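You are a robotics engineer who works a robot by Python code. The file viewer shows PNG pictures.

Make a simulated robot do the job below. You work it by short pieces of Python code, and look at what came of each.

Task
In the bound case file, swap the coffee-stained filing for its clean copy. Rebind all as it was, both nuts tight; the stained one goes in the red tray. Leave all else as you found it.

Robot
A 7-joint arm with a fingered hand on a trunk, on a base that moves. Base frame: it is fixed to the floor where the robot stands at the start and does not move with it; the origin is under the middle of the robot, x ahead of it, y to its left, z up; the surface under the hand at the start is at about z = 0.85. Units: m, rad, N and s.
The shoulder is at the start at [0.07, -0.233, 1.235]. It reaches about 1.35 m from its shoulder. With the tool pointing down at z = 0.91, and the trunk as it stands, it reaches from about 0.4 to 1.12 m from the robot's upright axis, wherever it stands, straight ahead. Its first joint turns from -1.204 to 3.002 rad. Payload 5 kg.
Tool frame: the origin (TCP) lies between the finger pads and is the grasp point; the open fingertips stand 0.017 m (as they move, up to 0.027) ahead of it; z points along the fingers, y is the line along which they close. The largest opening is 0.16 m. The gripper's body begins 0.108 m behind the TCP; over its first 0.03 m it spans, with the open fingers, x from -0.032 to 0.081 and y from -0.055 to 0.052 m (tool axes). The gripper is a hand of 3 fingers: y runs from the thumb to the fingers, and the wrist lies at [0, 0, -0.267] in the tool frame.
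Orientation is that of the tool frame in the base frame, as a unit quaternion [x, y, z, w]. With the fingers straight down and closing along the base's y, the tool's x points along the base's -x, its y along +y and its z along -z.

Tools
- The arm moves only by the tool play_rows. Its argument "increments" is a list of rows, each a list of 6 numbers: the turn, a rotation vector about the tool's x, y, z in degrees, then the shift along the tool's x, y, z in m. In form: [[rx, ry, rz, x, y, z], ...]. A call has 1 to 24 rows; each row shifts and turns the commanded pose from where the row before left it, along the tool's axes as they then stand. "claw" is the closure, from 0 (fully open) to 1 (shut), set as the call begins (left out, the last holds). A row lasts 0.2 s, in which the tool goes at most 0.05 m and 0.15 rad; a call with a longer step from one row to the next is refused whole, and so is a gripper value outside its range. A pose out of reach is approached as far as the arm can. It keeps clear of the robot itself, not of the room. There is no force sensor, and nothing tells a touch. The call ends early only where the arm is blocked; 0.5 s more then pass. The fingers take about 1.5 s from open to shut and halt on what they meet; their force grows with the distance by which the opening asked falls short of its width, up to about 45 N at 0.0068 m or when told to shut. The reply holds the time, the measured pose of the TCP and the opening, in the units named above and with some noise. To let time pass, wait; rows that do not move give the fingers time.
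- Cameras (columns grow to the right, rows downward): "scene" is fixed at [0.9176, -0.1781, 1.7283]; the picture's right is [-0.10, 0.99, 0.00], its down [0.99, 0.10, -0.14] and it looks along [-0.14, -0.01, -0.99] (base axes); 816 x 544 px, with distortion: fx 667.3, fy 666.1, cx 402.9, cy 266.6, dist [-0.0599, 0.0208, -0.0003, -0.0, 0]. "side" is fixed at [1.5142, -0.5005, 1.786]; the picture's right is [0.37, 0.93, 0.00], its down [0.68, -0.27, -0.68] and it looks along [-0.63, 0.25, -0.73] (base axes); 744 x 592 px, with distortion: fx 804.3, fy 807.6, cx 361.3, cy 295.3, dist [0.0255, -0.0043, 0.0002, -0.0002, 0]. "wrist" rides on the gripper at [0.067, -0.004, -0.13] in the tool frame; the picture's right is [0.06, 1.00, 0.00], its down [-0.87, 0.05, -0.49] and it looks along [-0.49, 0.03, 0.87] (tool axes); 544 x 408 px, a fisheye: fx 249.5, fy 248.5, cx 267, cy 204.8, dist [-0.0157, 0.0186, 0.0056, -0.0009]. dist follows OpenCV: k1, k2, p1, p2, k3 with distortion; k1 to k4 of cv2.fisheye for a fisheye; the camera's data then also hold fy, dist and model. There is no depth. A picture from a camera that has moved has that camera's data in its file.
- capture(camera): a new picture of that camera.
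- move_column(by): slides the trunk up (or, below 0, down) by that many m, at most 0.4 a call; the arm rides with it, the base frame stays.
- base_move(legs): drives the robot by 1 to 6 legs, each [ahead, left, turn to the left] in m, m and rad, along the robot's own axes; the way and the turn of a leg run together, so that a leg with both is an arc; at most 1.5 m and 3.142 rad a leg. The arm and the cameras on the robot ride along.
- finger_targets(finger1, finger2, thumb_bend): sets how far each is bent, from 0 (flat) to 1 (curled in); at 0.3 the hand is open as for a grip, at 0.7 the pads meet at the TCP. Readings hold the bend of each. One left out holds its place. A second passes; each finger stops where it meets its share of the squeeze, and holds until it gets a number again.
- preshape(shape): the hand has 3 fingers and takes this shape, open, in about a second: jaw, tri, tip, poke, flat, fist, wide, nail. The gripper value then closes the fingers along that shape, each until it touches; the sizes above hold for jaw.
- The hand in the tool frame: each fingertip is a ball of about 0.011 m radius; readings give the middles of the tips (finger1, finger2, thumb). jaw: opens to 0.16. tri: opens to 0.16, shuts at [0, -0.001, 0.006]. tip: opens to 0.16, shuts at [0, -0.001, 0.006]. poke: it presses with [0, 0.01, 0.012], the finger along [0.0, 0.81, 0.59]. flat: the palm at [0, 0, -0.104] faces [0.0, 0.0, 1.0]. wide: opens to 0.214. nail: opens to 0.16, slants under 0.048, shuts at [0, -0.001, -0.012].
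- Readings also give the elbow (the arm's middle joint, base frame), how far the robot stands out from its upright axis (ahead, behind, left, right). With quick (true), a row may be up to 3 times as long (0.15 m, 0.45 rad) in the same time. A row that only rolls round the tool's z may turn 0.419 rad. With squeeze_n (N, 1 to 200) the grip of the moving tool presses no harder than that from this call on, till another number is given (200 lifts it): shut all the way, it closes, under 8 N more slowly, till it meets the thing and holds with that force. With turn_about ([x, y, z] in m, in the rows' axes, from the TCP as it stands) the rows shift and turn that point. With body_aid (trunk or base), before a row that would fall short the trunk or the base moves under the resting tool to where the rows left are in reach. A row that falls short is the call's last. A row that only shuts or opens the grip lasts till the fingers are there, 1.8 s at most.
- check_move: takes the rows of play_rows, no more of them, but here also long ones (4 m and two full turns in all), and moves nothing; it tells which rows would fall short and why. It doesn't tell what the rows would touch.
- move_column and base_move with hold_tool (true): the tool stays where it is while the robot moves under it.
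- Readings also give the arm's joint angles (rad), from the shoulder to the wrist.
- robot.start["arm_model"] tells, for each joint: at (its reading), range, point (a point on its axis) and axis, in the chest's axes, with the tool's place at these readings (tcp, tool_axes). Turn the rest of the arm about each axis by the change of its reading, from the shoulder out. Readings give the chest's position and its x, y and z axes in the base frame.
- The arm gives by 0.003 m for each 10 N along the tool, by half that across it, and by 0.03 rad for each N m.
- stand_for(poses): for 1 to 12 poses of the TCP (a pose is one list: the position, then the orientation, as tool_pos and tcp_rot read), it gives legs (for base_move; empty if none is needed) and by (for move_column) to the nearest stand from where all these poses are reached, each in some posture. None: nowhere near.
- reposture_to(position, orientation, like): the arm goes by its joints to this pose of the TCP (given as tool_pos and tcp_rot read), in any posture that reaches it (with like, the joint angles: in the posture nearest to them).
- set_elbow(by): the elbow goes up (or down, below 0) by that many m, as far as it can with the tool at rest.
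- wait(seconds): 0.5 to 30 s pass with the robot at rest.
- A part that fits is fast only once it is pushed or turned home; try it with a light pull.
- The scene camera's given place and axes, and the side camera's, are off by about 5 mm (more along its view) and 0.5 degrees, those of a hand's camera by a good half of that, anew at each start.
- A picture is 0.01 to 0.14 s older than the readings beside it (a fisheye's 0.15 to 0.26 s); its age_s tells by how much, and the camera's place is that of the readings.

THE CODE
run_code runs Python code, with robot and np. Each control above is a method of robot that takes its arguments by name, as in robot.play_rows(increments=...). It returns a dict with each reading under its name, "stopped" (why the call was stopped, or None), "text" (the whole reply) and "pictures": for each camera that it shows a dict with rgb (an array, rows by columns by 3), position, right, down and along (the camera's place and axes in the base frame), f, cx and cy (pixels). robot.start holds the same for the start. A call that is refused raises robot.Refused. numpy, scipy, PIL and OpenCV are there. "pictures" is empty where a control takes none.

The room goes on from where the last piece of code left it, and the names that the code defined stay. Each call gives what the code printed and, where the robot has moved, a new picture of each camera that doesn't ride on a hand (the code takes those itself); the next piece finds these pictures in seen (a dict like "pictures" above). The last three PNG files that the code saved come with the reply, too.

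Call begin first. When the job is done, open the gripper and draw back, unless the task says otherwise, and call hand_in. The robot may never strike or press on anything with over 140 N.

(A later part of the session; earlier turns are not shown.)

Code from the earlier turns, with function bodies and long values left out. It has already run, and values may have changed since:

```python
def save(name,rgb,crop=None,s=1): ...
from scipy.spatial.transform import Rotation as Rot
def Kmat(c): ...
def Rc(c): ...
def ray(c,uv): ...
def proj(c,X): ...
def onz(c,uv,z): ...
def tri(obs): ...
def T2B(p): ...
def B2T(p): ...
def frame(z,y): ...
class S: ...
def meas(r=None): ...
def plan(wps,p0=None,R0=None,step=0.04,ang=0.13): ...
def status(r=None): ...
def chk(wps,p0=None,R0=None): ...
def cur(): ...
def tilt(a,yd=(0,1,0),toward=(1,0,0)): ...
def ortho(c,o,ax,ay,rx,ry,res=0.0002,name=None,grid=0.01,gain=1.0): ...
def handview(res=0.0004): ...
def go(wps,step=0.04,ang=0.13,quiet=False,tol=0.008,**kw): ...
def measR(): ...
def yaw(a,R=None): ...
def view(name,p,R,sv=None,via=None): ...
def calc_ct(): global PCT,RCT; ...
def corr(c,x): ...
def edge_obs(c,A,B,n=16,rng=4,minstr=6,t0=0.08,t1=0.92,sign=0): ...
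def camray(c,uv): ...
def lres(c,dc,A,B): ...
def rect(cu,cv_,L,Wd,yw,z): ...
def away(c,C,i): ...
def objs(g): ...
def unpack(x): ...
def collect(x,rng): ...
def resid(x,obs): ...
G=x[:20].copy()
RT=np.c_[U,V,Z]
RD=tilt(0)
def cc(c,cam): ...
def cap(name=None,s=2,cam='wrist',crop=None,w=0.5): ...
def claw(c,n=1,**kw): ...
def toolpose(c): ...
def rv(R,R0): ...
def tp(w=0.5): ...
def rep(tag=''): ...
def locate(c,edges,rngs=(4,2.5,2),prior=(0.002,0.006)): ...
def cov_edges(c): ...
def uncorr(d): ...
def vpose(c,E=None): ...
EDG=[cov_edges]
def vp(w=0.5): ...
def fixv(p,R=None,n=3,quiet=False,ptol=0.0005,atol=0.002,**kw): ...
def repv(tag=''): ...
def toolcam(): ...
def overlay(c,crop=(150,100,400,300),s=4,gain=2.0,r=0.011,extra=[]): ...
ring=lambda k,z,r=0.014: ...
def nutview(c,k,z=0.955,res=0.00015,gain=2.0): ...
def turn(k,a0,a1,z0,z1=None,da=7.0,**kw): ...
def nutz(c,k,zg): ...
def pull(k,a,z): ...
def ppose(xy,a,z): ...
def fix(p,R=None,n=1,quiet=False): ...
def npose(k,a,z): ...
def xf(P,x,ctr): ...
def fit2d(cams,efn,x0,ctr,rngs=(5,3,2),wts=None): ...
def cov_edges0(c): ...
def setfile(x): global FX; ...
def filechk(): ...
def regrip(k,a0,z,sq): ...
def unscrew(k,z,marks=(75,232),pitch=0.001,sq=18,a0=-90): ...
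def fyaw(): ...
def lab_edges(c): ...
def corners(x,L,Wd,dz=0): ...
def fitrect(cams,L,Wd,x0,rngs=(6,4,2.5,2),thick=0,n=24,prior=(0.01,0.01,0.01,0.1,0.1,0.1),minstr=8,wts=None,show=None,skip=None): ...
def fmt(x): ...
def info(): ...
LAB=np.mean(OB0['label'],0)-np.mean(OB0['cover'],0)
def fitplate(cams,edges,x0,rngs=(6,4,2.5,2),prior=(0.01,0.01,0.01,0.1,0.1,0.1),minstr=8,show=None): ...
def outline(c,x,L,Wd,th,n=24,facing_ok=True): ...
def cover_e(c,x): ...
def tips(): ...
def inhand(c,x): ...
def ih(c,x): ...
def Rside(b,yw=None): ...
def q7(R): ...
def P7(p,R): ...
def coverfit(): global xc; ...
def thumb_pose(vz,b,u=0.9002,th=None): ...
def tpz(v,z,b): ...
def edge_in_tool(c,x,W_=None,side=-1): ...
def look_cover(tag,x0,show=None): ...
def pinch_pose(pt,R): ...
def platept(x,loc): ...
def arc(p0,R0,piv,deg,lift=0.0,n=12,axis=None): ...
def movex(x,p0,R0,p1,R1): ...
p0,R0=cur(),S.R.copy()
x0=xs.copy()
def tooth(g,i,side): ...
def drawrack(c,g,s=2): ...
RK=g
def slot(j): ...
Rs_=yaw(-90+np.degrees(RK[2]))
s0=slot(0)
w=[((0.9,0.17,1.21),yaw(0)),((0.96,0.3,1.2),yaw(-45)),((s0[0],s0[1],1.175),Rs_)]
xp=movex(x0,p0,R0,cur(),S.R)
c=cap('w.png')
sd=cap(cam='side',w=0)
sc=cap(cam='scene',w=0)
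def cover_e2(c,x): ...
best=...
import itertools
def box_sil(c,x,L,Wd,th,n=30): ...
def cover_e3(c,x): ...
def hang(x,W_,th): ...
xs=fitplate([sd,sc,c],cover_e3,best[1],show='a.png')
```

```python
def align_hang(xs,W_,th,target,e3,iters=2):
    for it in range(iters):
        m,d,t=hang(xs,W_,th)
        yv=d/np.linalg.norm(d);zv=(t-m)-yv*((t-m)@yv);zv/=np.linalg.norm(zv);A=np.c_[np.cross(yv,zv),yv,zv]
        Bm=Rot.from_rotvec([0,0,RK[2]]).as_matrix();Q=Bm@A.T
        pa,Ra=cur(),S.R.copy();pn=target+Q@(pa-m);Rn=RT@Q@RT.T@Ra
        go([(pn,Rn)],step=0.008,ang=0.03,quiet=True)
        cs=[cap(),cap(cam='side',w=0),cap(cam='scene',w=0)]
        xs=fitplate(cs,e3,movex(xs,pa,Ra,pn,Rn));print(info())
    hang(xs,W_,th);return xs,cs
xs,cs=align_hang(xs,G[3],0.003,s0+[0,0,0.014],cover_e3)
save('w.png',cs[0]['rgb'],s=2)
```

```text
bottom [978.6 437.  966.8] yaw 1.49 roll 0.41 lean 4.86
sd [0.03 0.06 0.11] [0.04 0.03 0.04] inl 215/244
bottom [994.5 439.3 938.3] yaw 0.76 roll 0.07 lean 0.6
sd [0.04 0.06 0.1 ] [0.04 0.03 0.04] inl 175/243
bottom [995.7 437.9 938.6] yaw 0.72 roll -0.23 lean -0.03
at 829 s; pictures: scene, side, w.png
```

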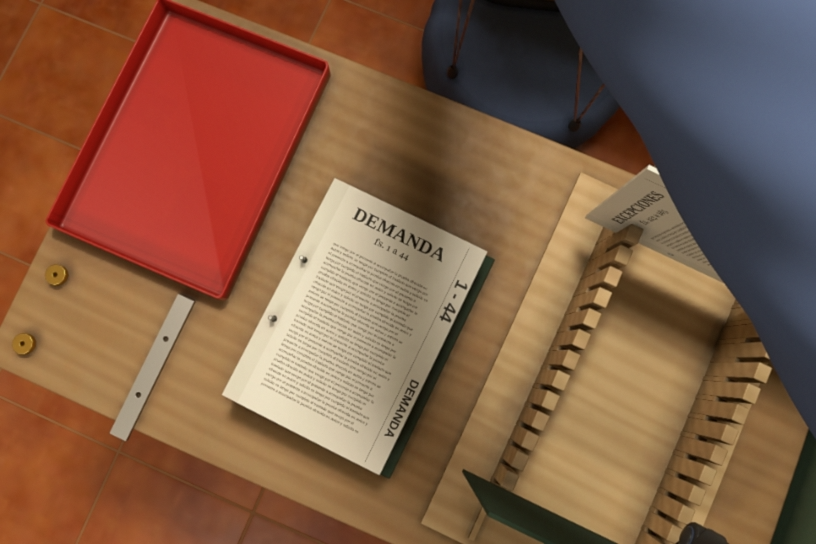

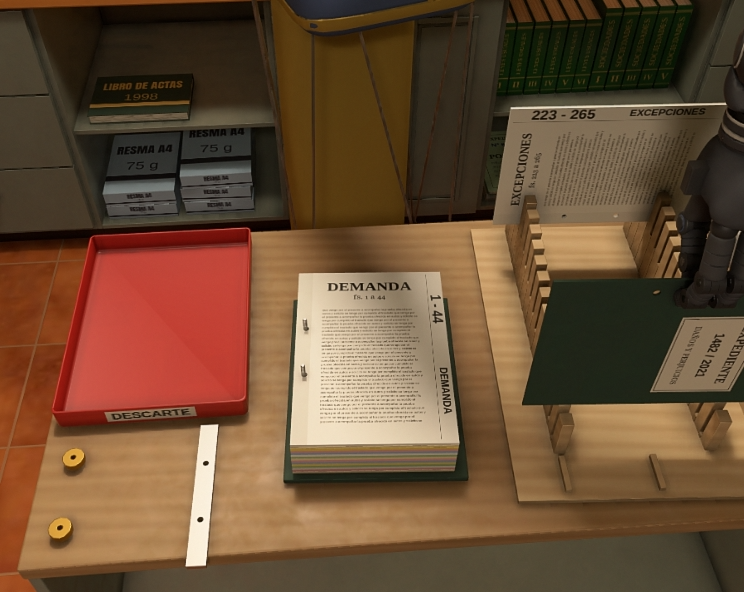

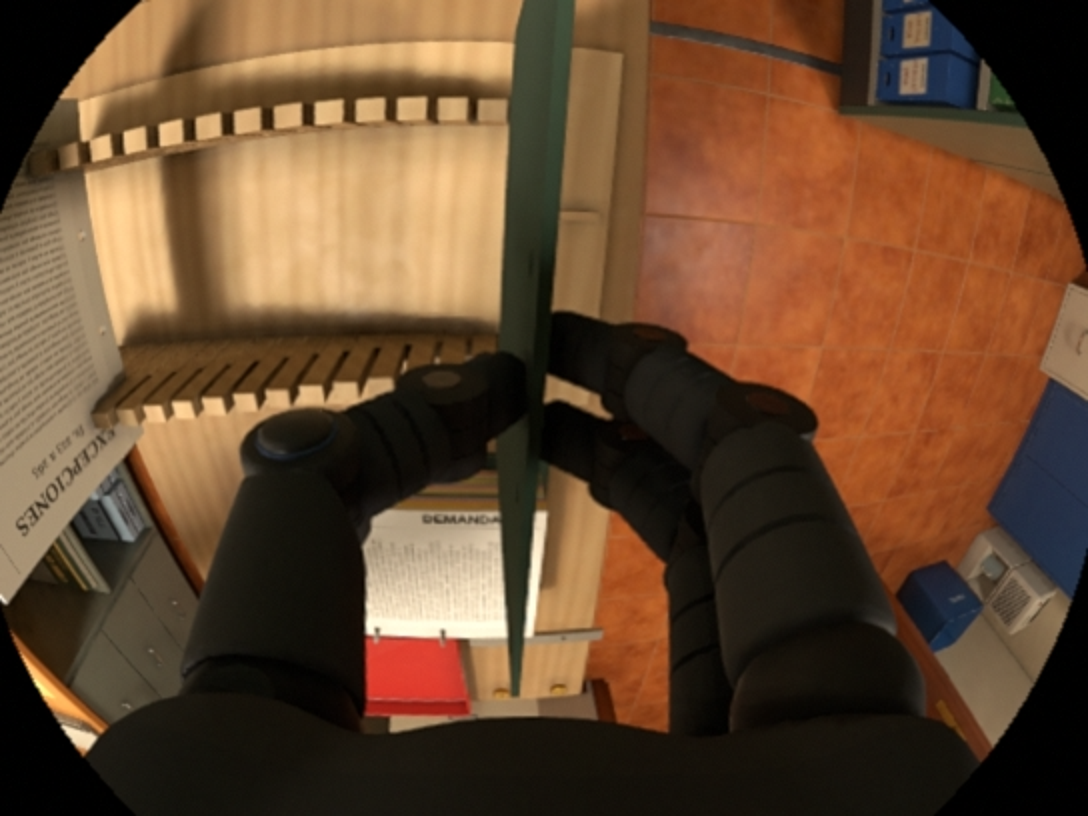

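```python
def step_hang(dp,xs,W_,th,e3,step=0.004):
    pa=cur();go([(pa+dp,None)],step=step,quiet=True)
    cs=[cap(),cap(cam='side',w=0),cap(cam='scene',w=0)]
    xg=xs+np.r_[dp,0,0,0];x2=fitplate(cs,e3,xg);hang(x2,W_,th);print('   moved',np.round((x2-xs)[:3]*1000,1),'of',np.array(dp)*1000,'tool err',np.round((B2T(toolpose(cs[0])[0])-cur())*1000,1));return x2
for dp in ((0.0014,0,-0.004),(0,0,-0.007),(0,0,-0.006),(0,0,-0.008)):
    x2=step_hang(np.array(dp),xs,G[3],0.003,cover_e3);ok=abs((x2-xs)[2]-dp[2])<0.002;xs=x2
    if not ok: print('blocked');break
```

```text
bottom [997.9 437.2 935.3] yaw 0.62 roll -0.22 lean -0.01
   moved [ 2.3 -0.7 -3.3] of [ 1.4  0.  -4. ] tool err [-1.4 -2.3 -0.2]
bottom [998.2 438.  928. ] yaw 0.68 roll -0.1 lean -0.22
   moved [-0.2  0.6 -7.3] of [ 0.  0. -7.] tool err [-2.  -1.2  0. ]
bottom [997.3 437.7 921.3] yaw 0.87 roll -0.16 lean -0.1
   moved [-0.7 -0.2 -6.7] of [ 0.  0. -6.] tool err [-2.3 -3.1 -1.5]
bottom [997.3 437.8 914.5] yaw 0.9 roll 0.09 lean -0.15
   moved [-0.1 -0.4 -6.8] of [ 0.  0. -8.] tool err [-2.7 -2.6  0.7]
at 834 s; pictures: scene, side
```

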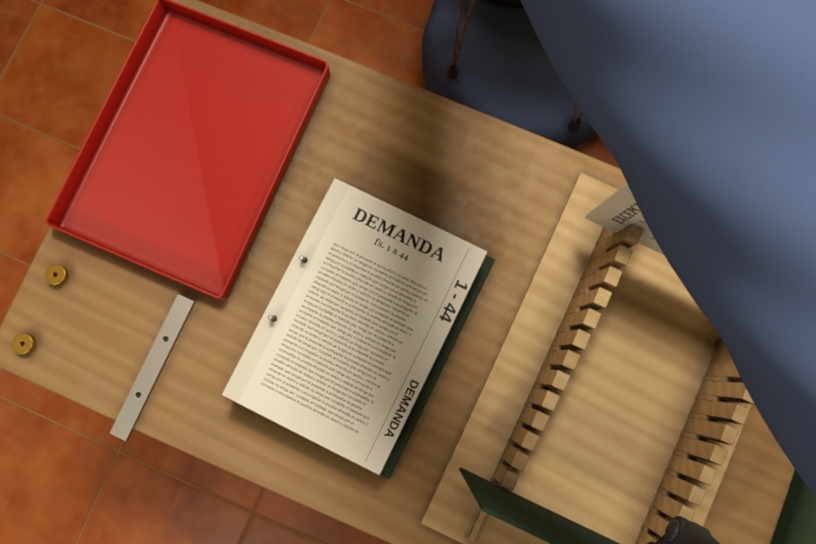

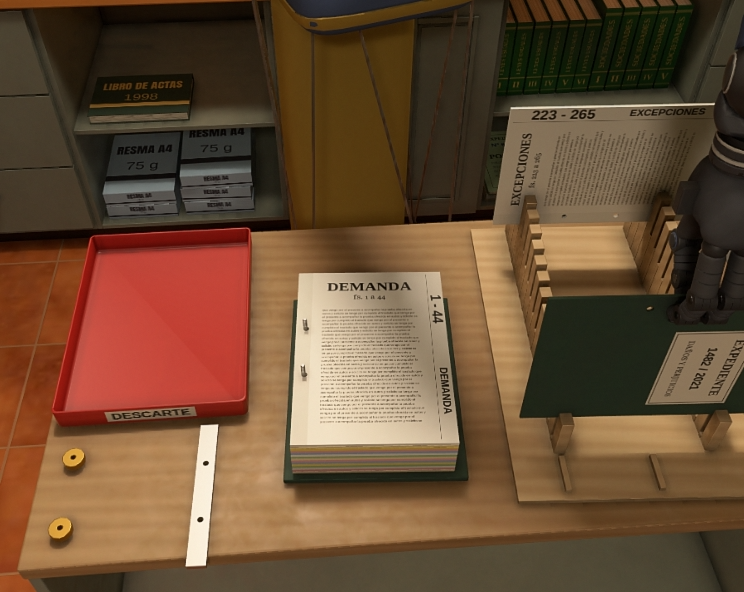

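```python
for dp in ((0,0,-0.018),(0,0,-0.018),(0,0,-0.005),(0,0,-0.003),(0,0,-0.003),(0,0,-0.003),(0,0,-0.003),(0,0,-0.003)):
    x2=step_hang(np.array(dp,float),xs,G[3],0.003,cover_e3);ok=abs((x2-xs)[2]-dp[2])<0.0018;xs=x2
    if not ok: print('blocked');break
```

```text
bottom [997.3 438.2 896.4] yaw 0.83 roll 0.01 lean -0.13
   moved [  0.1   0.6 -18.1] of [  0.   0. -18.] tool err [-2.5 -2.8  0.2]
bottom [997.2 438.9 877.6] yaw 0.89 roll 0.05 lean 0.01
   moved [  0.2   0.6 -18.7] of [  0.   0. -18.] tool err [-2.1 -1.8 -0.7]
bottom [997.9 438.8 874.4] yaw 0.78 roll -0.07 lean 0.17
   moved [ 1.   0.1 -3.3] of [ 0.  0. -5.] tool err [-0.6 -1.3  0.6]
bottom [997.5 438.7 870.4] yaw 0.82 roll 0.06 lean -0.0
   moved [-0.8 -0.3 -3.9] of [ 0.  0. -3.] tool err [-1.6 -1.7  0.2]
bottom [997.1 438.3 866.3] yaw 0.91 roll -0.1 lean -0.32
   moved [-1.  -0.1 -4.1] of [ 0.  0. -3.] tool err [-3.3 -3.6 -0. ]
bottom [997.2 438.6 865.4] yaw 0.87 roll 0.09 lean 0.07
   moved [ 0.9 -0.1 -0.9] of [ 0.  0. -3.] tool err [-1.6 -1.6  1.1]
blocked
at 843 s; pictures: scene, side
```

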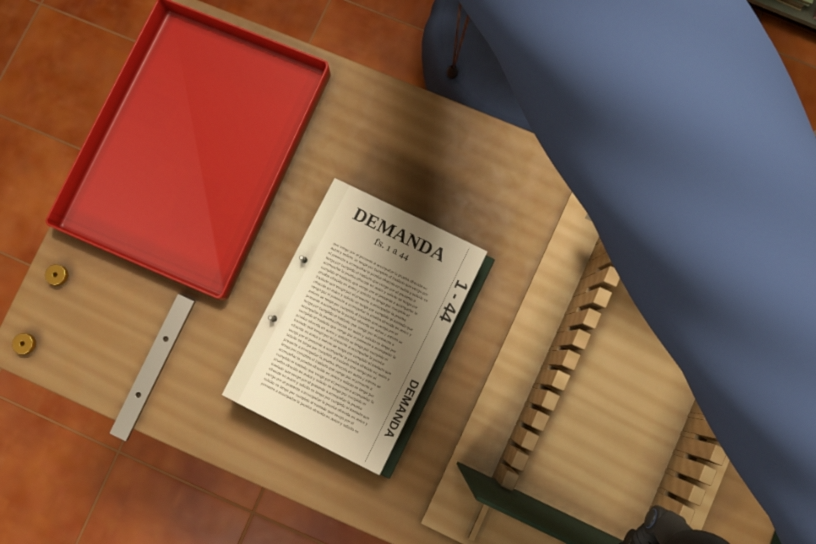

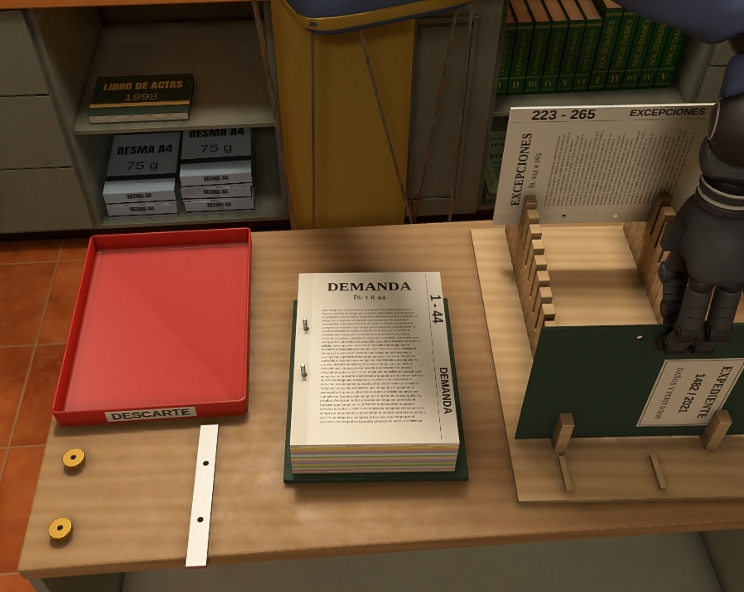

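```python
go([(cur()+[0,0,0.001],None)],quiet=True)
COVER_TCP=(cur(),S.R.copy())
claw(0.7,2)
go([(cur()+[0,0,0.07],None)],step=0.012,quiet=True)
xcov=fitplate([cap(cam='side'),cap(cam='scene',w=0)],cover_e3,xs);hang(xcov,G[3],0.003);print(info())
go([((0.96,0.3,1.17),yaw(-45)),((0.9,0.1,1.15),RD),((0.9,0.094,1.04),RD)],tol=0.012)
robot.preshape(shape='wide');claw(0,1,squeeze_n=200)
c=fix((0.9,0.094,1.04),RD);c=cap('w.png');sd=cap(cam='side',w=0);sc=cap(cam='scene',w=0)
FL,FW=0.297,0.210
def fil_e(th=0.0044,facing=False):
    return lambda c,x: outline(c,x,FL,FW,th,n=30,facing_ok=facing)
x1=np.array([0.8999,0.094,0.93,0,0,FX[2]])
for cs in ([c],[sd,sc],[c,sd,sc]): print(fmt(fitplate(cs,fil_e(),x1)),info())
x1=fitplate([c,sd,sc],fil_e(),x1)
ortho(c,(0,0,0.93),(0,1,0),(-1,0,0),(-0.03,0.05),(-0.96,-0.84),0.00012,'a.png',grid=0.005);
```

```text
bottom [997.6 438.5 866.5] yaw 0.71 roll 0.07 lean 0.08
sd [0.09 0.06 0.15] [0.05 0.05 0.04] inl 168/184
t 851.2 T [0.8972 0.0937 1.0362] err mm [-2.8 -0.3 -3.8] deg [ 0.04 -0.23  0.09] gap 0.0487 q [2.049, 0.709, -2.222, 1.756, -1.185, 0.284, 1.351] stop None
fix cmd [ 900.   94. 1040.] err [ 0.01 -0.42 -0.07] [-0.07  0.4   0.19] gap 0.2141 tips [[14.5, 118.0, -11.3], [-14.4, 117.5, -12.4], [-0.5, -119.0, -14.9]]
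pos [898.6  93.7 928.3] rot [-0.19  0.06  0.36] sd [0.15 0.1  0.09] [0.12 0.07 0.03] inl 104/104
pos [899.4  93.9 928.8] rot [-0.13  0.18  0.24] sd [0.09 0.05 0.2 ] [0.12 0.11 0.02] inl 171/173
pos [899.4  93.9 928.4] rot [-0.3   0.34  0.28] sd [0.07 0.05 0.07] [0.07 0.04 0.02] inl 258/271
at 855 s; pictures: scene, side, w.png, a.png
```

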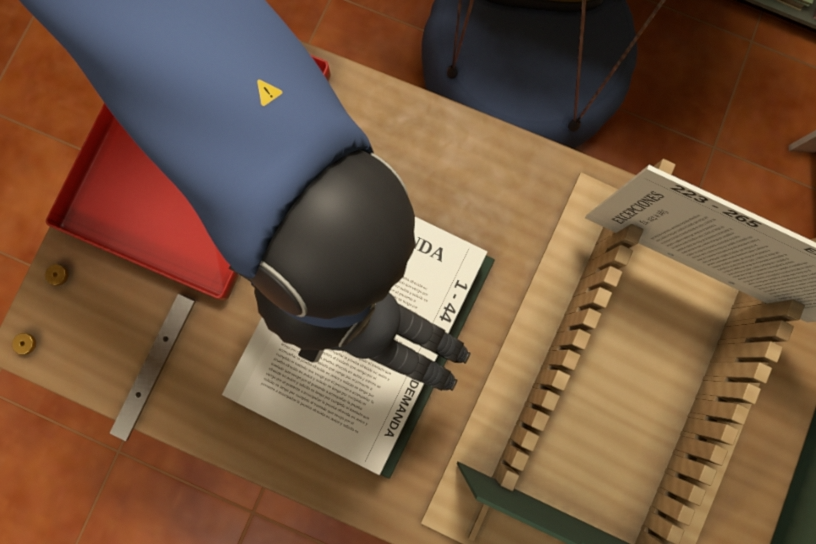

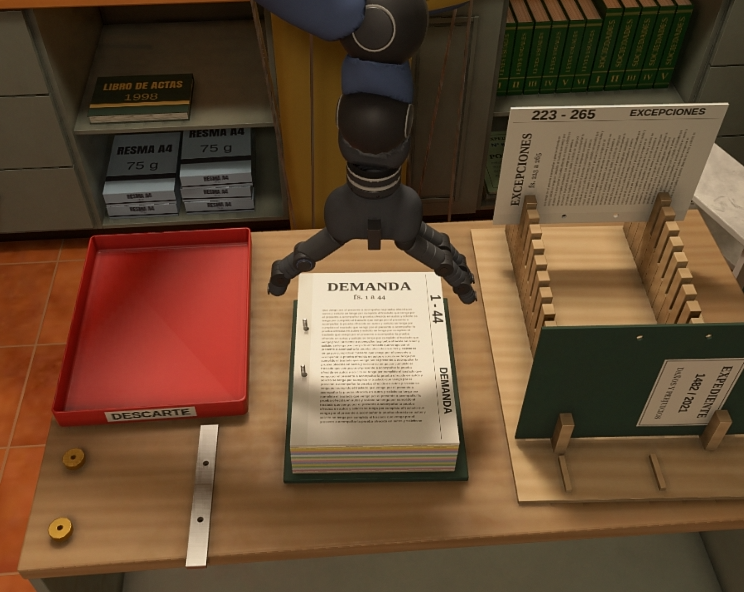

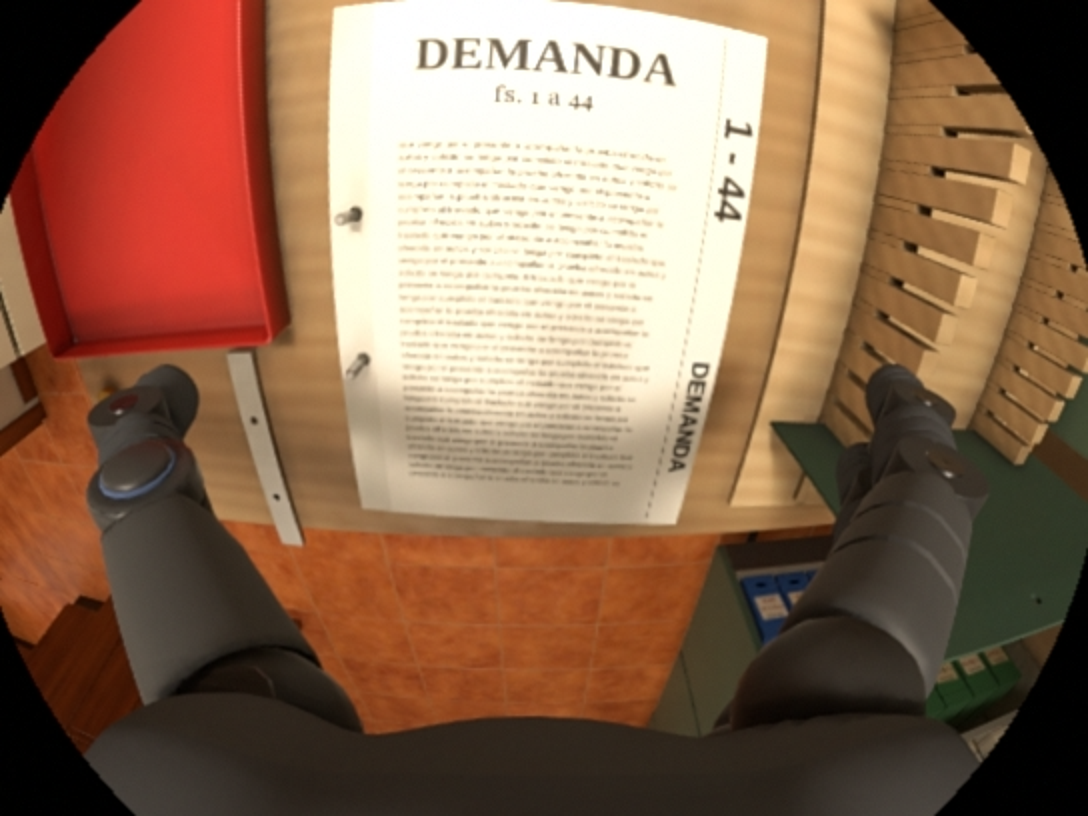

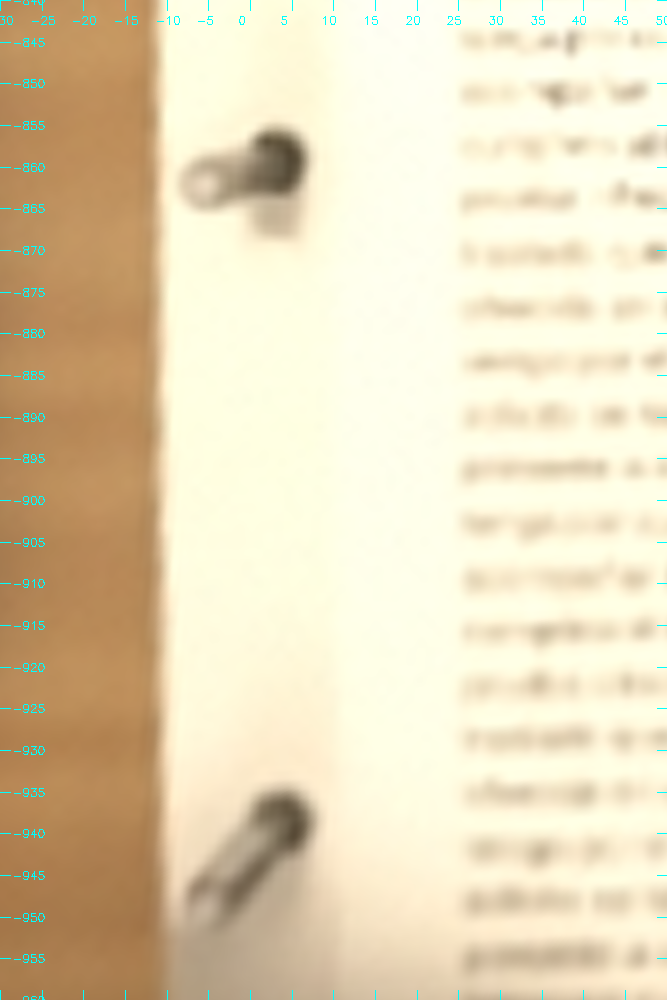

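```python
def plate_edges(x,th=0.0044):
    def f(c): return [(platept(x,A),platept(x,B),n) for A,B,n in outline(c,x,FL,FW,th,n=30,facing_ok=False)]
    return f
def look_f(tag,x0,show=None,th=0.0044,pr=True):
    c=cap();sd=cap(cam='side',w=0);sc=cap(cam='scene',w=0)
    xs=fitplate([sd,sc],fil_e(th),x0,show=show,rngs=(5,3,2));inf=info();xw=fitplate([c],fil_e(th),xs,rngs=(8,5,3,2))
    if pr: print(tag,'fixed',fmt(xs),inf[-7:],'| wrist',fmt(xw),ih(c,xw),info()[-7:],S.last['finger_gap'],tips())
    return xs,xw,c
x1=np.array([0.8994,0.0939,0.929,0,0,0.0049])
EDG[0]=plate_edges(x1)
Rw=yaw(0.28)@Rot.from_euler('x',-0.5,degrees=True).as_matrix()
pw=np.array([x1[0],x1[1]+0.0003,0])
go([(pw+[0,0,0.945],Rw)],step=0.02,quiet=True);fixv(pw+[0,0,0.945],Rw,n=2)
go([(pw+[0,0,0.928],Rw)],step=0.005,quiet=True);repv()
go([(pw+[0,0,0.9205],Rw)],step=0.003,quiet=True);fixv(pw+[0,0,0.9205],Rw,n=1)
xs,xw,c=look_f('before',x1)
claw(0.3,3,squeeze_n=15)
xs,xw,c=look_f('closed',x1)
for zz in (0.9235,0.9265,0.9295):
    go([(pw+[0,0,zz],Rw)],step=0.002,quiet=True);xs,xw,c=look_f(zz,xs+[0,0,0.002,0,0,0])
save('w.png',c['rgb'],s=2)
sd=cap(cam='side',w=0);save('a.png',sd['rgb'],(260,260,500,490),5)
```

```text
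fixv 2 [ 0.56  0.52 -0.28] [-0.03  0.05 -0.23]
 cmd [899.4  94.2 928. ] err [-0.24  0.74  0.47] [-0.01  0.04 -0.22] gap 0.2141 tips [[14.5, 118.0, -11.3], [-14.4, 117.5, -12.4], [-0.5, -119.0, -14.9]]
fixv 1 [0.24 0.35 0.26] [0.05 0.1  0.29]
before fixed pos [899.4  93.9 928.7] rot [-0.19  0.16  0.24] 158/166 | wrist pos [898.8  94.2 929. ] rot [-0.13 -0.11  0.21] inhand [ 0.3 -0.6 -8.3] [ 0.55 -0.12  0.28] l 79/81 0.2141 [[14.5, 118.0, -11.3], [-14.4, 117.5, -12.4], [-0.5, -119.0, -14.9]]
closed fixed pos [899.3  94.1 928.6] rot [-0.21  0.15  0.26] 155/164 | wrist pos [898.9  95.  929.3] rot [-0.16  0.05  0.37] inhand [ 0.2  0.3 -7.2] [ 0.4  -0.08  0.22] l 71/77 0.2061 [[15.7, 112.9, -9.1], [-14.6, 112.6, -8.3], [-0.1, -113.1, -10.0]]
0.9235 fixed pos [899.2  94.1 928.7] rot [-0.17  0.14  0.26] 153/161 | wrist pos [898.8  93.7 928.8] rot [ 0.01 -0.02  0.32] inhand [-0.2 -0.8 -4.2] [ 0.32 -0.09  0.21] l 75/79 0.2061 [[15.3, 112.3, -7.6], [-16.4, 112.0, -8.8], [0.5, -113.9, -9.9]]
0.9265 fixed pos [899.2  94.1 928.7] rot [-0.18  0.16  0.25] 154/158 | wrist pos [898.1  94.3 928.4] rot [-0.1  -0.07  0.2 ] inhand [-0.1 -0.2 -2.1] [ 0.55 -0.15  0.29] l 76/83 0.2058 [[14.6, 112.3, -6.0], [-14.8, 111.9, -7.1], [0.1, -113.0, -10.4]]
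0.9295 fixed pos [899.2  94.1 928.6] rot [-0.19  0.15  0.26] 150/156 | wrist pos [899.1  94.2 928. ] rot [-0.1  -0.22  0.24] inhand [-0.3  0.9  2.1] [ 0.33 -0.1   0.26] l 76/85 0.1976 [[15.0, 108.9, -6.6], [-14.8, 109.0, -6.5], [-0.7, -109.8, -6.7]]
at 869 s; pictures: scene, side, w.png, a.png
```

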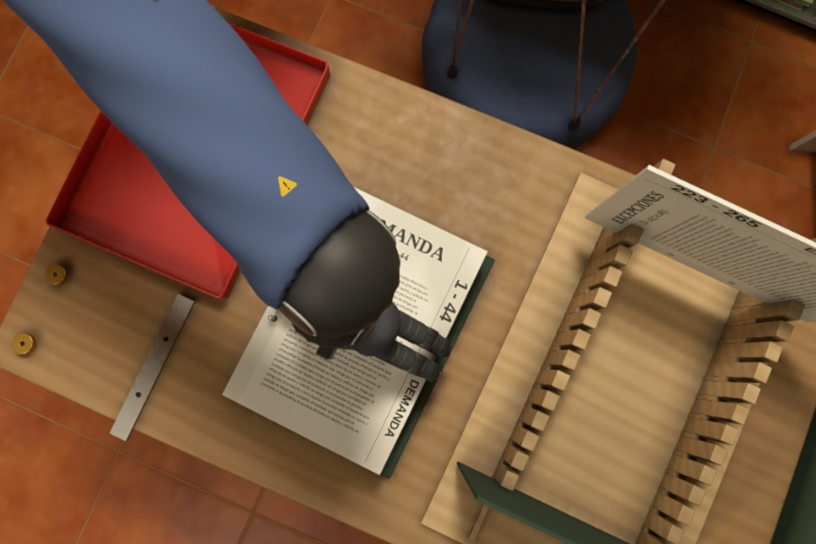

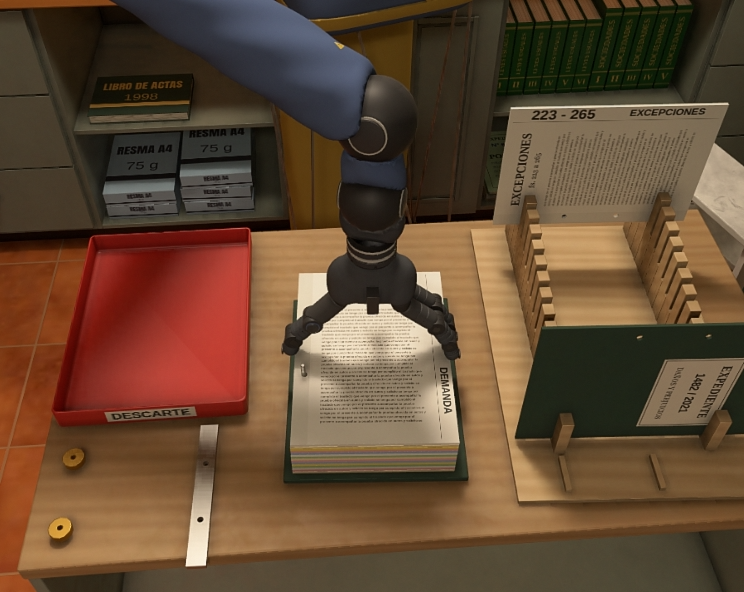

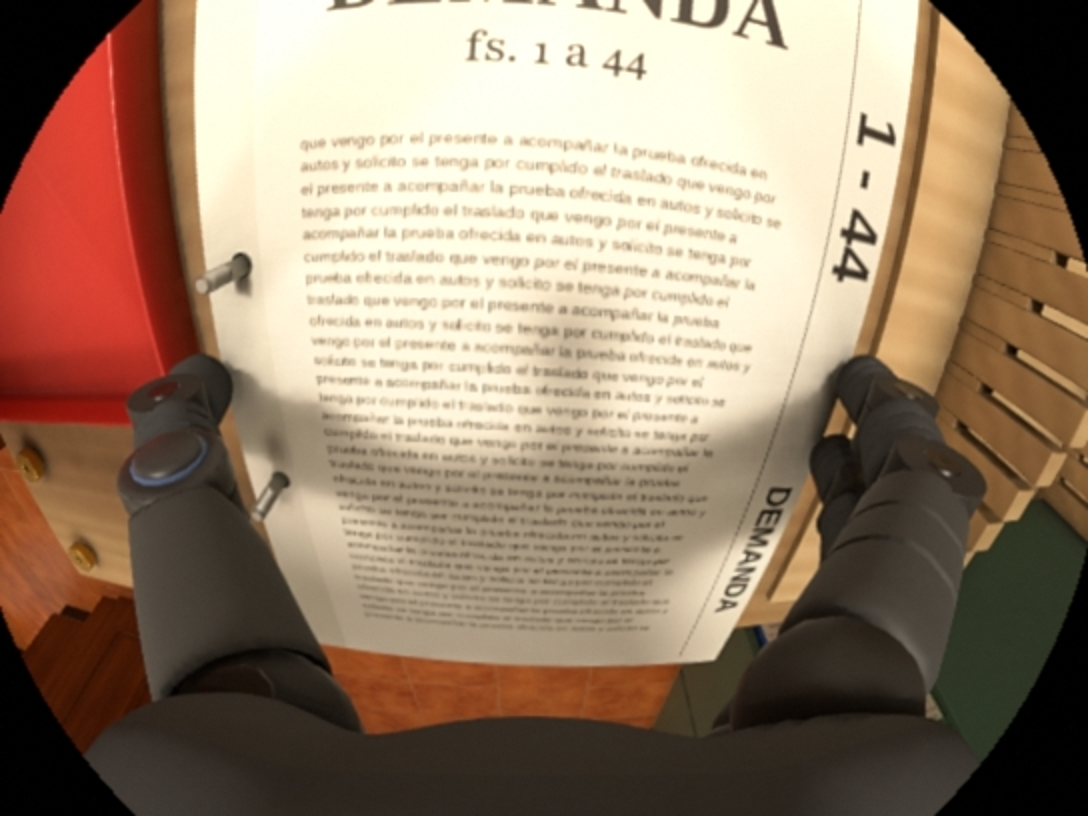

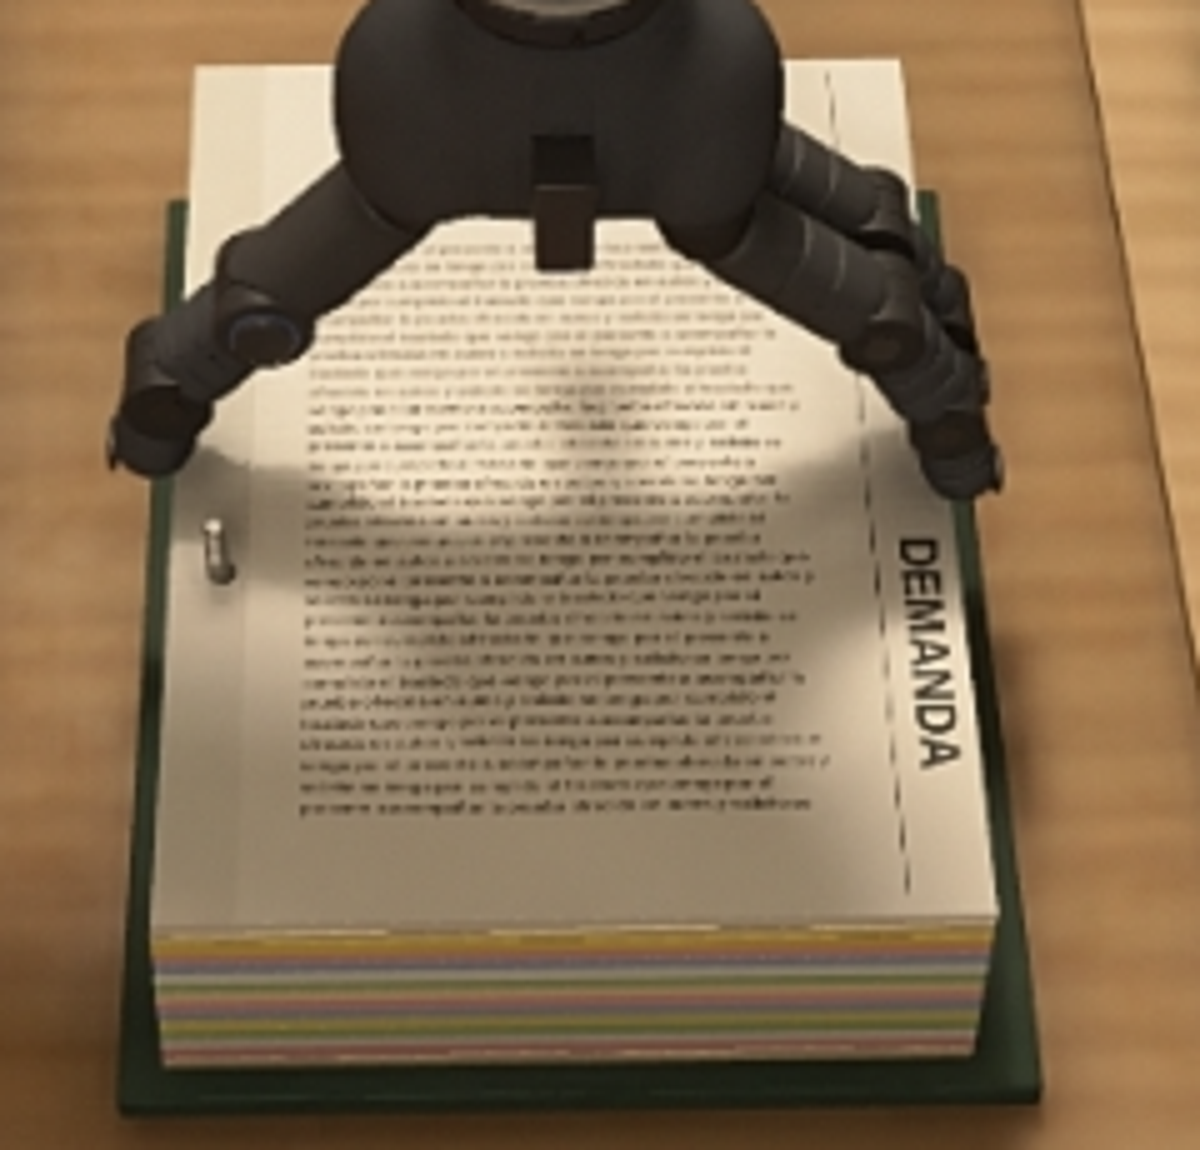

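```python
claw(0,1,squeeze_n=200)
go([(pw+[0,0,0.9185],Rw)],step=0.003,quiet=True);fixv(pw+[0,0,0.9185],Rw,n=1)
xs,xw,c=look_f('before',x1)
r=claw(1,1,squeeze_n=30);print(r['t'],r['finger_gap'],tips(),r['bend'])
xs,xw,c=look_f('closed',x1)
for zz in (0.920,0.9215,0.923,0.926):
    go([(pw+[0,0,zz],Rw)],step=0.002,quiet=True,claw=1);xs,xw,c=look_f(zz,xs+[0,0,0.001,0,0,0])
sd=cap(cam='side',w=0);save('a.png',sd['rgb'],(260,260,500,490),5)
```

```text
fixv 1 [ 0.06  0.42 -0.49] [-0.41 -0.04 -0.22]
before fixed pos [899.2  94.  928.7] rot [-0.19  0.13  0.26] 158/163 | wrist pos [898.8  94.5 927.6] rot [-0.11 -0.1   0.26] inhand [  0.1  -0.6 -11. ] [ 0.12  0.03 -0.23] l 77/80 0.2133 [[14.5, 118.0, -10.7], [-14.6, 118.5, -11.8], [-0.1, -119.3, -16.1]]
874.8 0.205 [[14.9, 113.0, -7.6], [-14.9, 113.5, -7.6], [0.4, -114.2, -9.8]] [0.13, 0.12, 0.0]
closed fixed pos [899.2  94.1 928.5] rot [-0.21  0.17  0.26] 154/160 | wrist pos [899.3  94.2 928.5] rot [-0.11 -0.03  0.26] inhand [-0.1 -0.2 -8.8] [ 0.04  0.11 -0.27] l 71/75 0.205 [[14.9, 113.0, -7.6], [-14.9, 113.5, -7.6], [0.4, -114.2, -9.8]]
0.92 fixed pos [899.3  94.1 928.6] rot [-0.21  0.17  0.26] 154/160 | wrist pos [899.1  94.2 928.5] rot [-0.14 -0.09  0.21] inhand [ 0.2 -0.2 -8.5] [ 0.1   0.02 -0.22] l 72/76 0.2049 [[14.9, 113.0, -7.6], [-14.9, 113.5, -7.6], [-0.6, -114.4, -10.5]]
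0.9215 fixed pos [899.1  92.4 929.4] rot [-0.19 -0.29  0.23] 140/150 | wrist pos [898.6  90.5 929.2] rot [-0.36 -0.2   0.25] inhand [ 0.7 -6.8 -0.2] [-2.16  0.13 -0.12] l 73/76 0.1988 [[15.0, 105.7, -4.1], [-15.0, 106.2, -4.5], [-0.1, -102.3, -4.0]]
0.923 fixed pos [899.   92.3 929.7] rot [ 0.05 -0.26  0.23] 140/149 | wrist pos [898.3  92.1 928.8] rot [ 0.22 -0.02  0.26] inhand [ 0.8 -6.2  1.7] [-3.02  0.19 -0.06] l 71/77 0.1956 [[15.0, 105.7, -4.1], [-15.0, 106.2, -4.5], [-0.2, -101.4, -2.6]]
0.926 fixed pos [899.1  92.2 930.3] rot [ 0.58 -0.16  0.24] 147/151 | wrist pos [898.8  90.9 930.1] rot [ 0.75 -0.16  0.27] inhand [ 0.8 -6.2  1.9] [-3.08  0.12 -0.09] l 72/76 0.1953 [[15.0, 105.7, -4.1], [-15.0, 106.2, -4.5], [-0.2, -101.4, -2.6]]
at 880 s; pictures: scene, side, a.png
```

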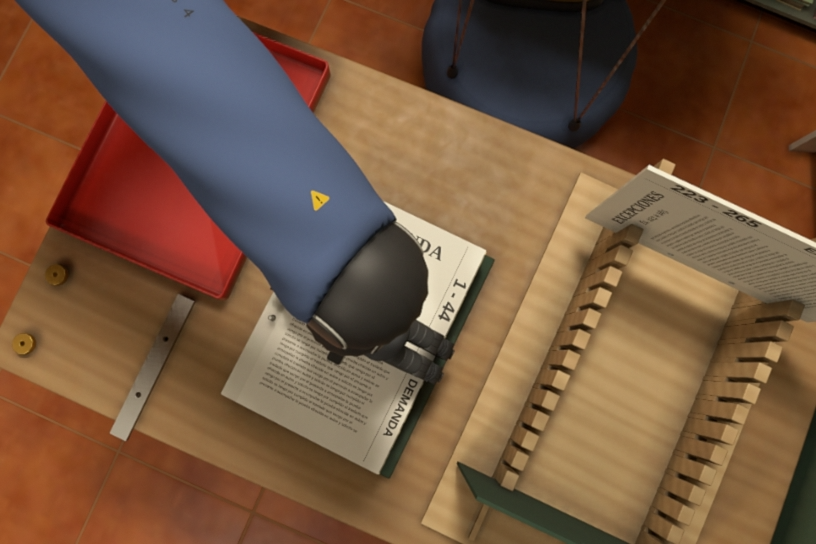

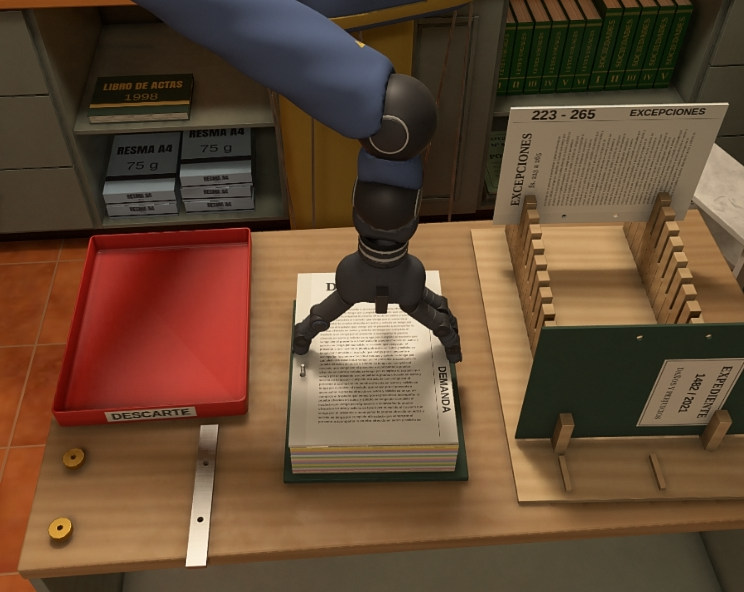

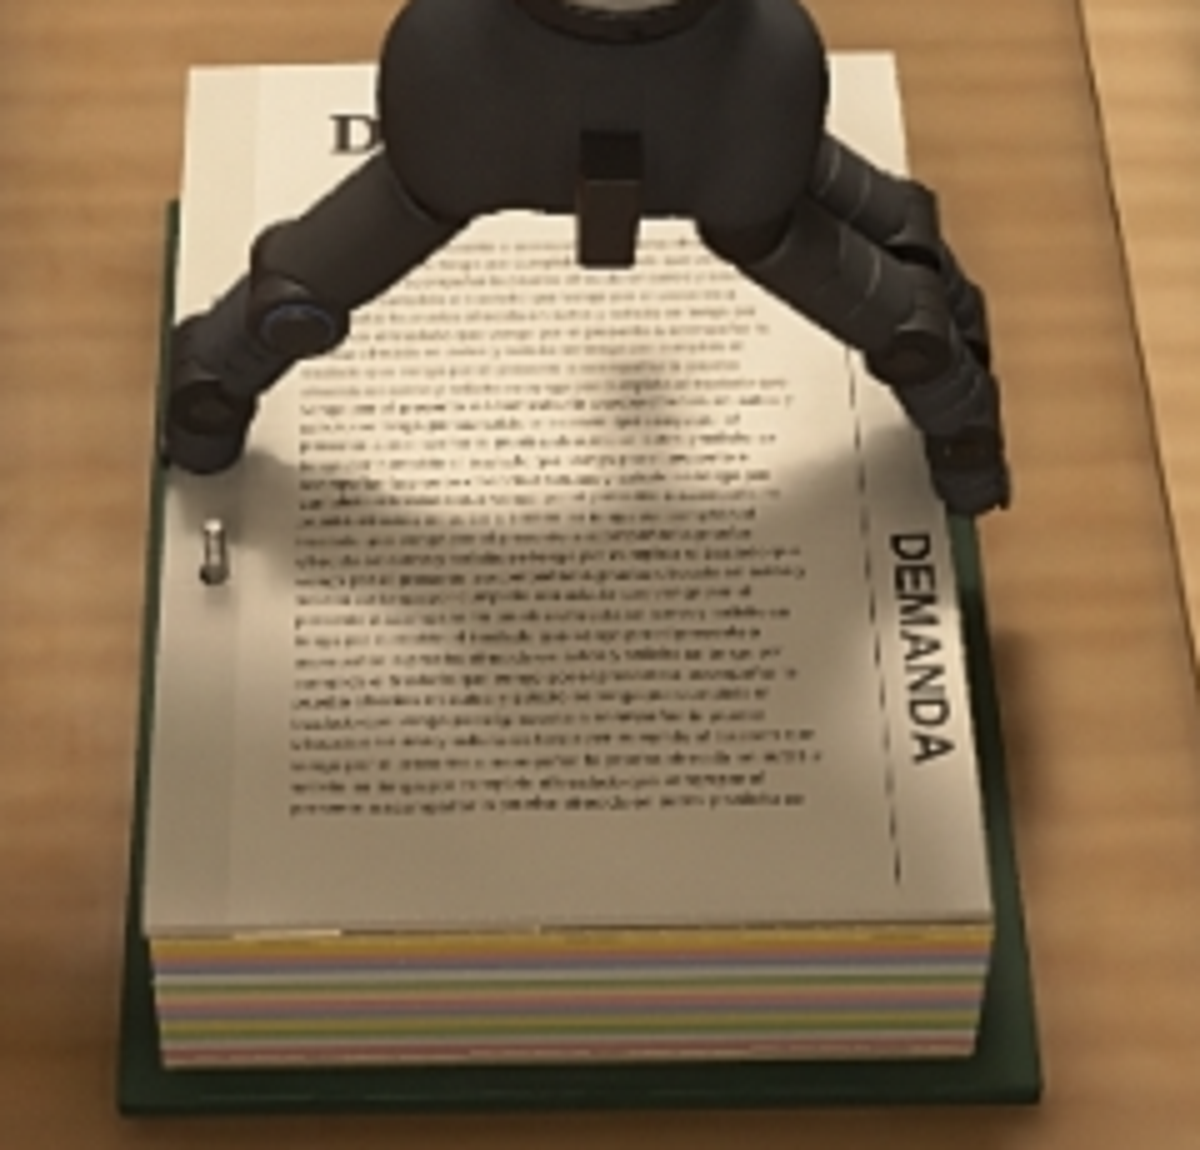

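```python
def wide_try(depth,cl,sq,lifts=(0.004,0.008),yw=0.0,tl=-0.5,du=0,x=None):
    global x1
    claw(0,1,squeeze_n=200)
    Rw=yaw(np.degrees(x1[5])+yw)@Rot.from_euler('x',tl,degrees=True).as_matrix()
    go([(cur()*[1,1,0]+[0,0,x1[2]+0.012],None)],step=0.006,quiet=True,tol=0.012)
    xs,xw,c=look_f('',x1,pr=False);x1=np.r_[xs[:2],x1[2],0,0,xs[5]];EDG[0]=plate_edges(x1)
    pw=np.array([x1[0]+du,x1[1]+0.0003*(1 if yw==0 else -1),0])
    go([(pw+[0,0,x1[2]+0.012],Rw)],quiet=True,tol=0.012);fixv(pw+[0,0,x1[2]+0.012],Rw,n=1,quiet=True)
    z=x1[2]-depth
    go([(pw+[0,0,z],Rw)],step=0.004,quiet=True);fixv(pw+[0,0,z],Rw,n=1)
    go([(pw+[0,0,z+0.0005],Rw),(pw+[0,0,z+0.001],Rw),(pw+[0,0,z+lifts[0]],Rw)],step=0.001,quiet=True,claw=cl,squeeze_n=sq)
    xs,xw,c=look_f('lift0',x1)
    for l in lifts[1:]:
        go([(pw+[0,0,z+l],Rw)],step=0.002,quiet=True);xs,xw,c=look_f(l,xs+[0,0,0.001,0,0,0])
    return xs,c
xs,c=wide_try(0.013,0.055,200)
sd=cap(cam='side',w=0);save('a.png',sd['rgb'],(260,260,500,490),5)
```

```text
fixv 1 [ 0.67  0.25 -0.13] [-0.33  0.09  0.19]
lift0 fixed pos [898.6  92.2 928.9] rot [-0.13 -0.03  0.31] 154/159 | wrist pos [896.8  90.9 928. ] rot [-0.2  -0.1   0.32] inhand [ 0.6 -0.5 -8.8] [ 0.31 -0.16  0.22] l 73/76 0.2066 [[15.9, 111.9, -7.7], [-15.1, 111.8, -8.4], [-0.1, -113.5, -10.8]]
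STOPPED/SHORT t: 891.1
tool_pos: [0.8733, -0.2318, 0.932]
tcp_rot: [0.178, 0.984, -0.004, 0.001]
finger_gap: 0.2004
shape: wide
bend: [0.2, 0.2, 0.02]
fingertips: [[0.0148, 0.1033, -0.0036], [-0.0144, 0.1047, -0.0029], [0.0, -0.1018, -0.0041]]
joint angles: [1.881, 0.707, -2.192, 1.712, -1.134, 0.168, 1.325]
elbow: [0.5802, -0.4949, 1.4697]
joints allow a turn about the tool's z of: [1.745, -4.363]
trunk travel left (down, up): [-0.744, 0.196]
robot x, y, heading: [0.0799, 0.0811, -0.001]
stands out: [0.858, 0.28, 0.28, 0.68]
chest position: [0.0852, 0.0764, 1.3521]
chest axes: [[1.0, -0.001, -0.0032], [0.001, 1.0, 0.0028], [0.0032, -0.0028, 1.0]]
t 891.1 T [0.8984 0.0959 0.932 ] err mm [-0.6  3.1  8. ] deg [-0.93 -0.2   0.17] gap 0.2004 q [1.881, 0.707, -2.192, 1.712, -1.134, 0.168, 1.325] stop None
Traceback (most recent call last):
  File "code75", line 17, in <module>
    xs,c=wide_try(0.013,0.055,200)
         ~~~~~~~~^^^^^^^^^^^^^^^^^
  File "code75", line 15, in wide_try
    go([(pw+[0,0,z+l],Rw)],step=0.002,quiet=True);xs,xw,c=look_f(l,xs+[0,0,0.001,0,0,0])
    ~~^^^^^^^^^^^^^^^^^^^^^^^^^^^^^^^^^^^^^^^^^^^
  File "code10", line 10, in go
    print('STOPPED/SHORT',r['text']);status(r);S.p,S.R=meas(r);raise RuntimeError('move ended early')
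                                                               ^^^^^^^^^^^^^^^^^^^^^^^^^^^^^^^^^^^^^^
RuntimeError: move ended early
at 891 s; pictures: scene, side
```

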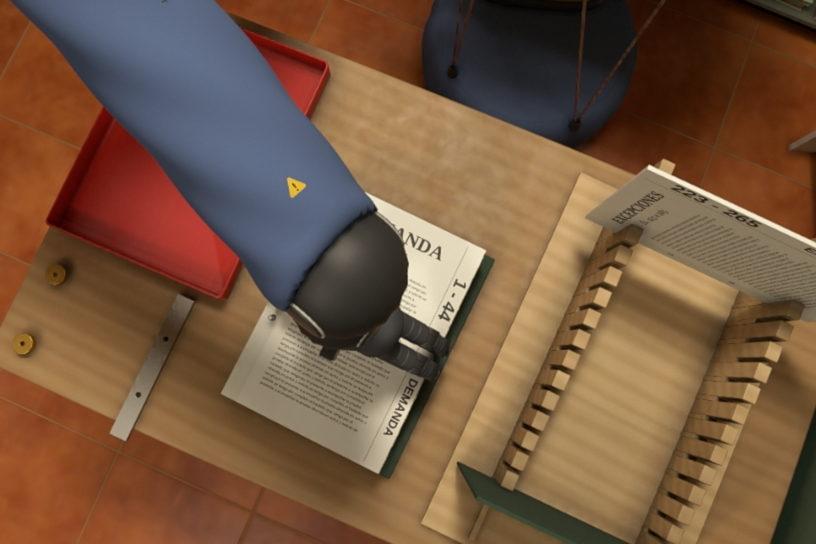

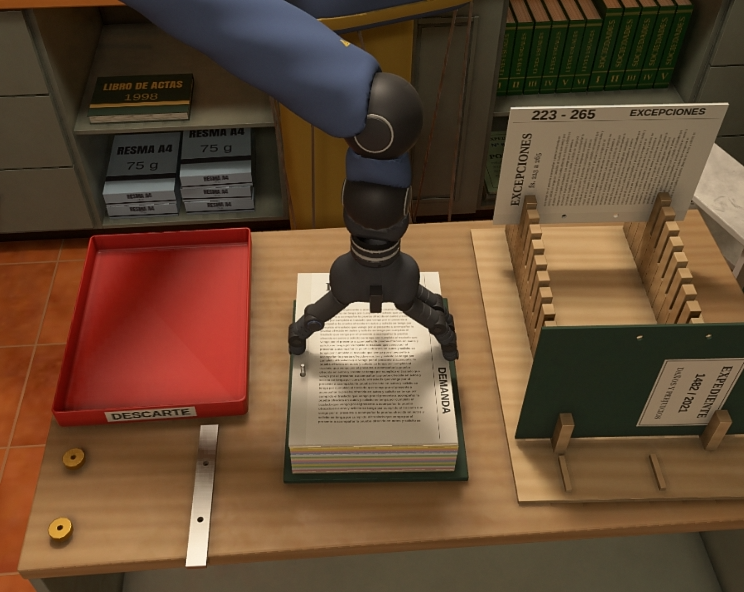

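```python
claw(0,1,squeeze_n=200)
go([(cur()+[0,0,0.04],None),((0.9,0.06,1.03),RD)],tol=0.02)
robot.preshape(shape='jaw');claw(0.86,2);print(tips())
c=fix((0.9,0.06,1.03),RD)
xs,xw,c=look_f('f1',x1);x1=np.r_[xs[:2],0.929,0,0,xs[5]]
TH0=np.array([0,-0.0232,0.0045])
go([((0.9,-0.03,1.02),Rside(70)),tpz(-0.035,0.96,50),tpz(-0.03,0.93,50)],tol=0.012)
EDG[0]=plate_edges(x1)
c=fixv(*tpz(-0.028,0.93,50),n=2);print(tips());save('w.png',c['rgb'],s=2)
```

```text
t 893.5 T [0.9001 0.0563 1.0222] err mm [ 0.1 -3.7 -7.8] deg [ 0.63  0.35 -0.02] gap 0.2138 q [2.011, 0.785, -2.18, 1.758, -1.223, 0.253, 1.285] stop None
[[14.0, 12.0, 3.3], [-14.6, 12.7, 3.4], [-0.2, -12.8, 1.1]]
fix cmd [ 900.   60. 1030.] err [ 1.03 -1.3  -0.56] [-0.12 -0.29 -0.48] gap 0.0226 tips [[15.4, 21.6, 6.7], [-15.5, 22.1, 5.3], [0.4, -23.4, 5.0]]
f1 fixed pos [898.8  92.2 929.1] rot [-0.09 -0.01  0.25] 180/182 | wrist pos [899.7  91.  927.8] rot [-0.09  0.03  0.2 ] inhand [  2.2  32.6 101.5] [-0.03  0.31 -0.68] l 79/80 0.0226 [[15.4, 21.6, 6.7], [-15.5, 22.1, 5.3], [0.4, -23.4, 5.0]]
t 901.1 T [ 0.9004 -0.0145  0.9492] err mm [0.2 0.6 0.8] deg [-0.05 -0.1   0.03] gap 0.0227 q [1.817, 1.243, -2.147, 1.777, -0.649, 0.424, 0.997] stop None
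fixv 2 [-0.    0.05  0.35] [-0.07  0.19 -0.13]
[[15.4, 21.6, 6.7], [-15.5, 22.1, 5.3], [0.4, -23.4, 5.0]]
at 904 s; pictures: scene, side, w.png
```

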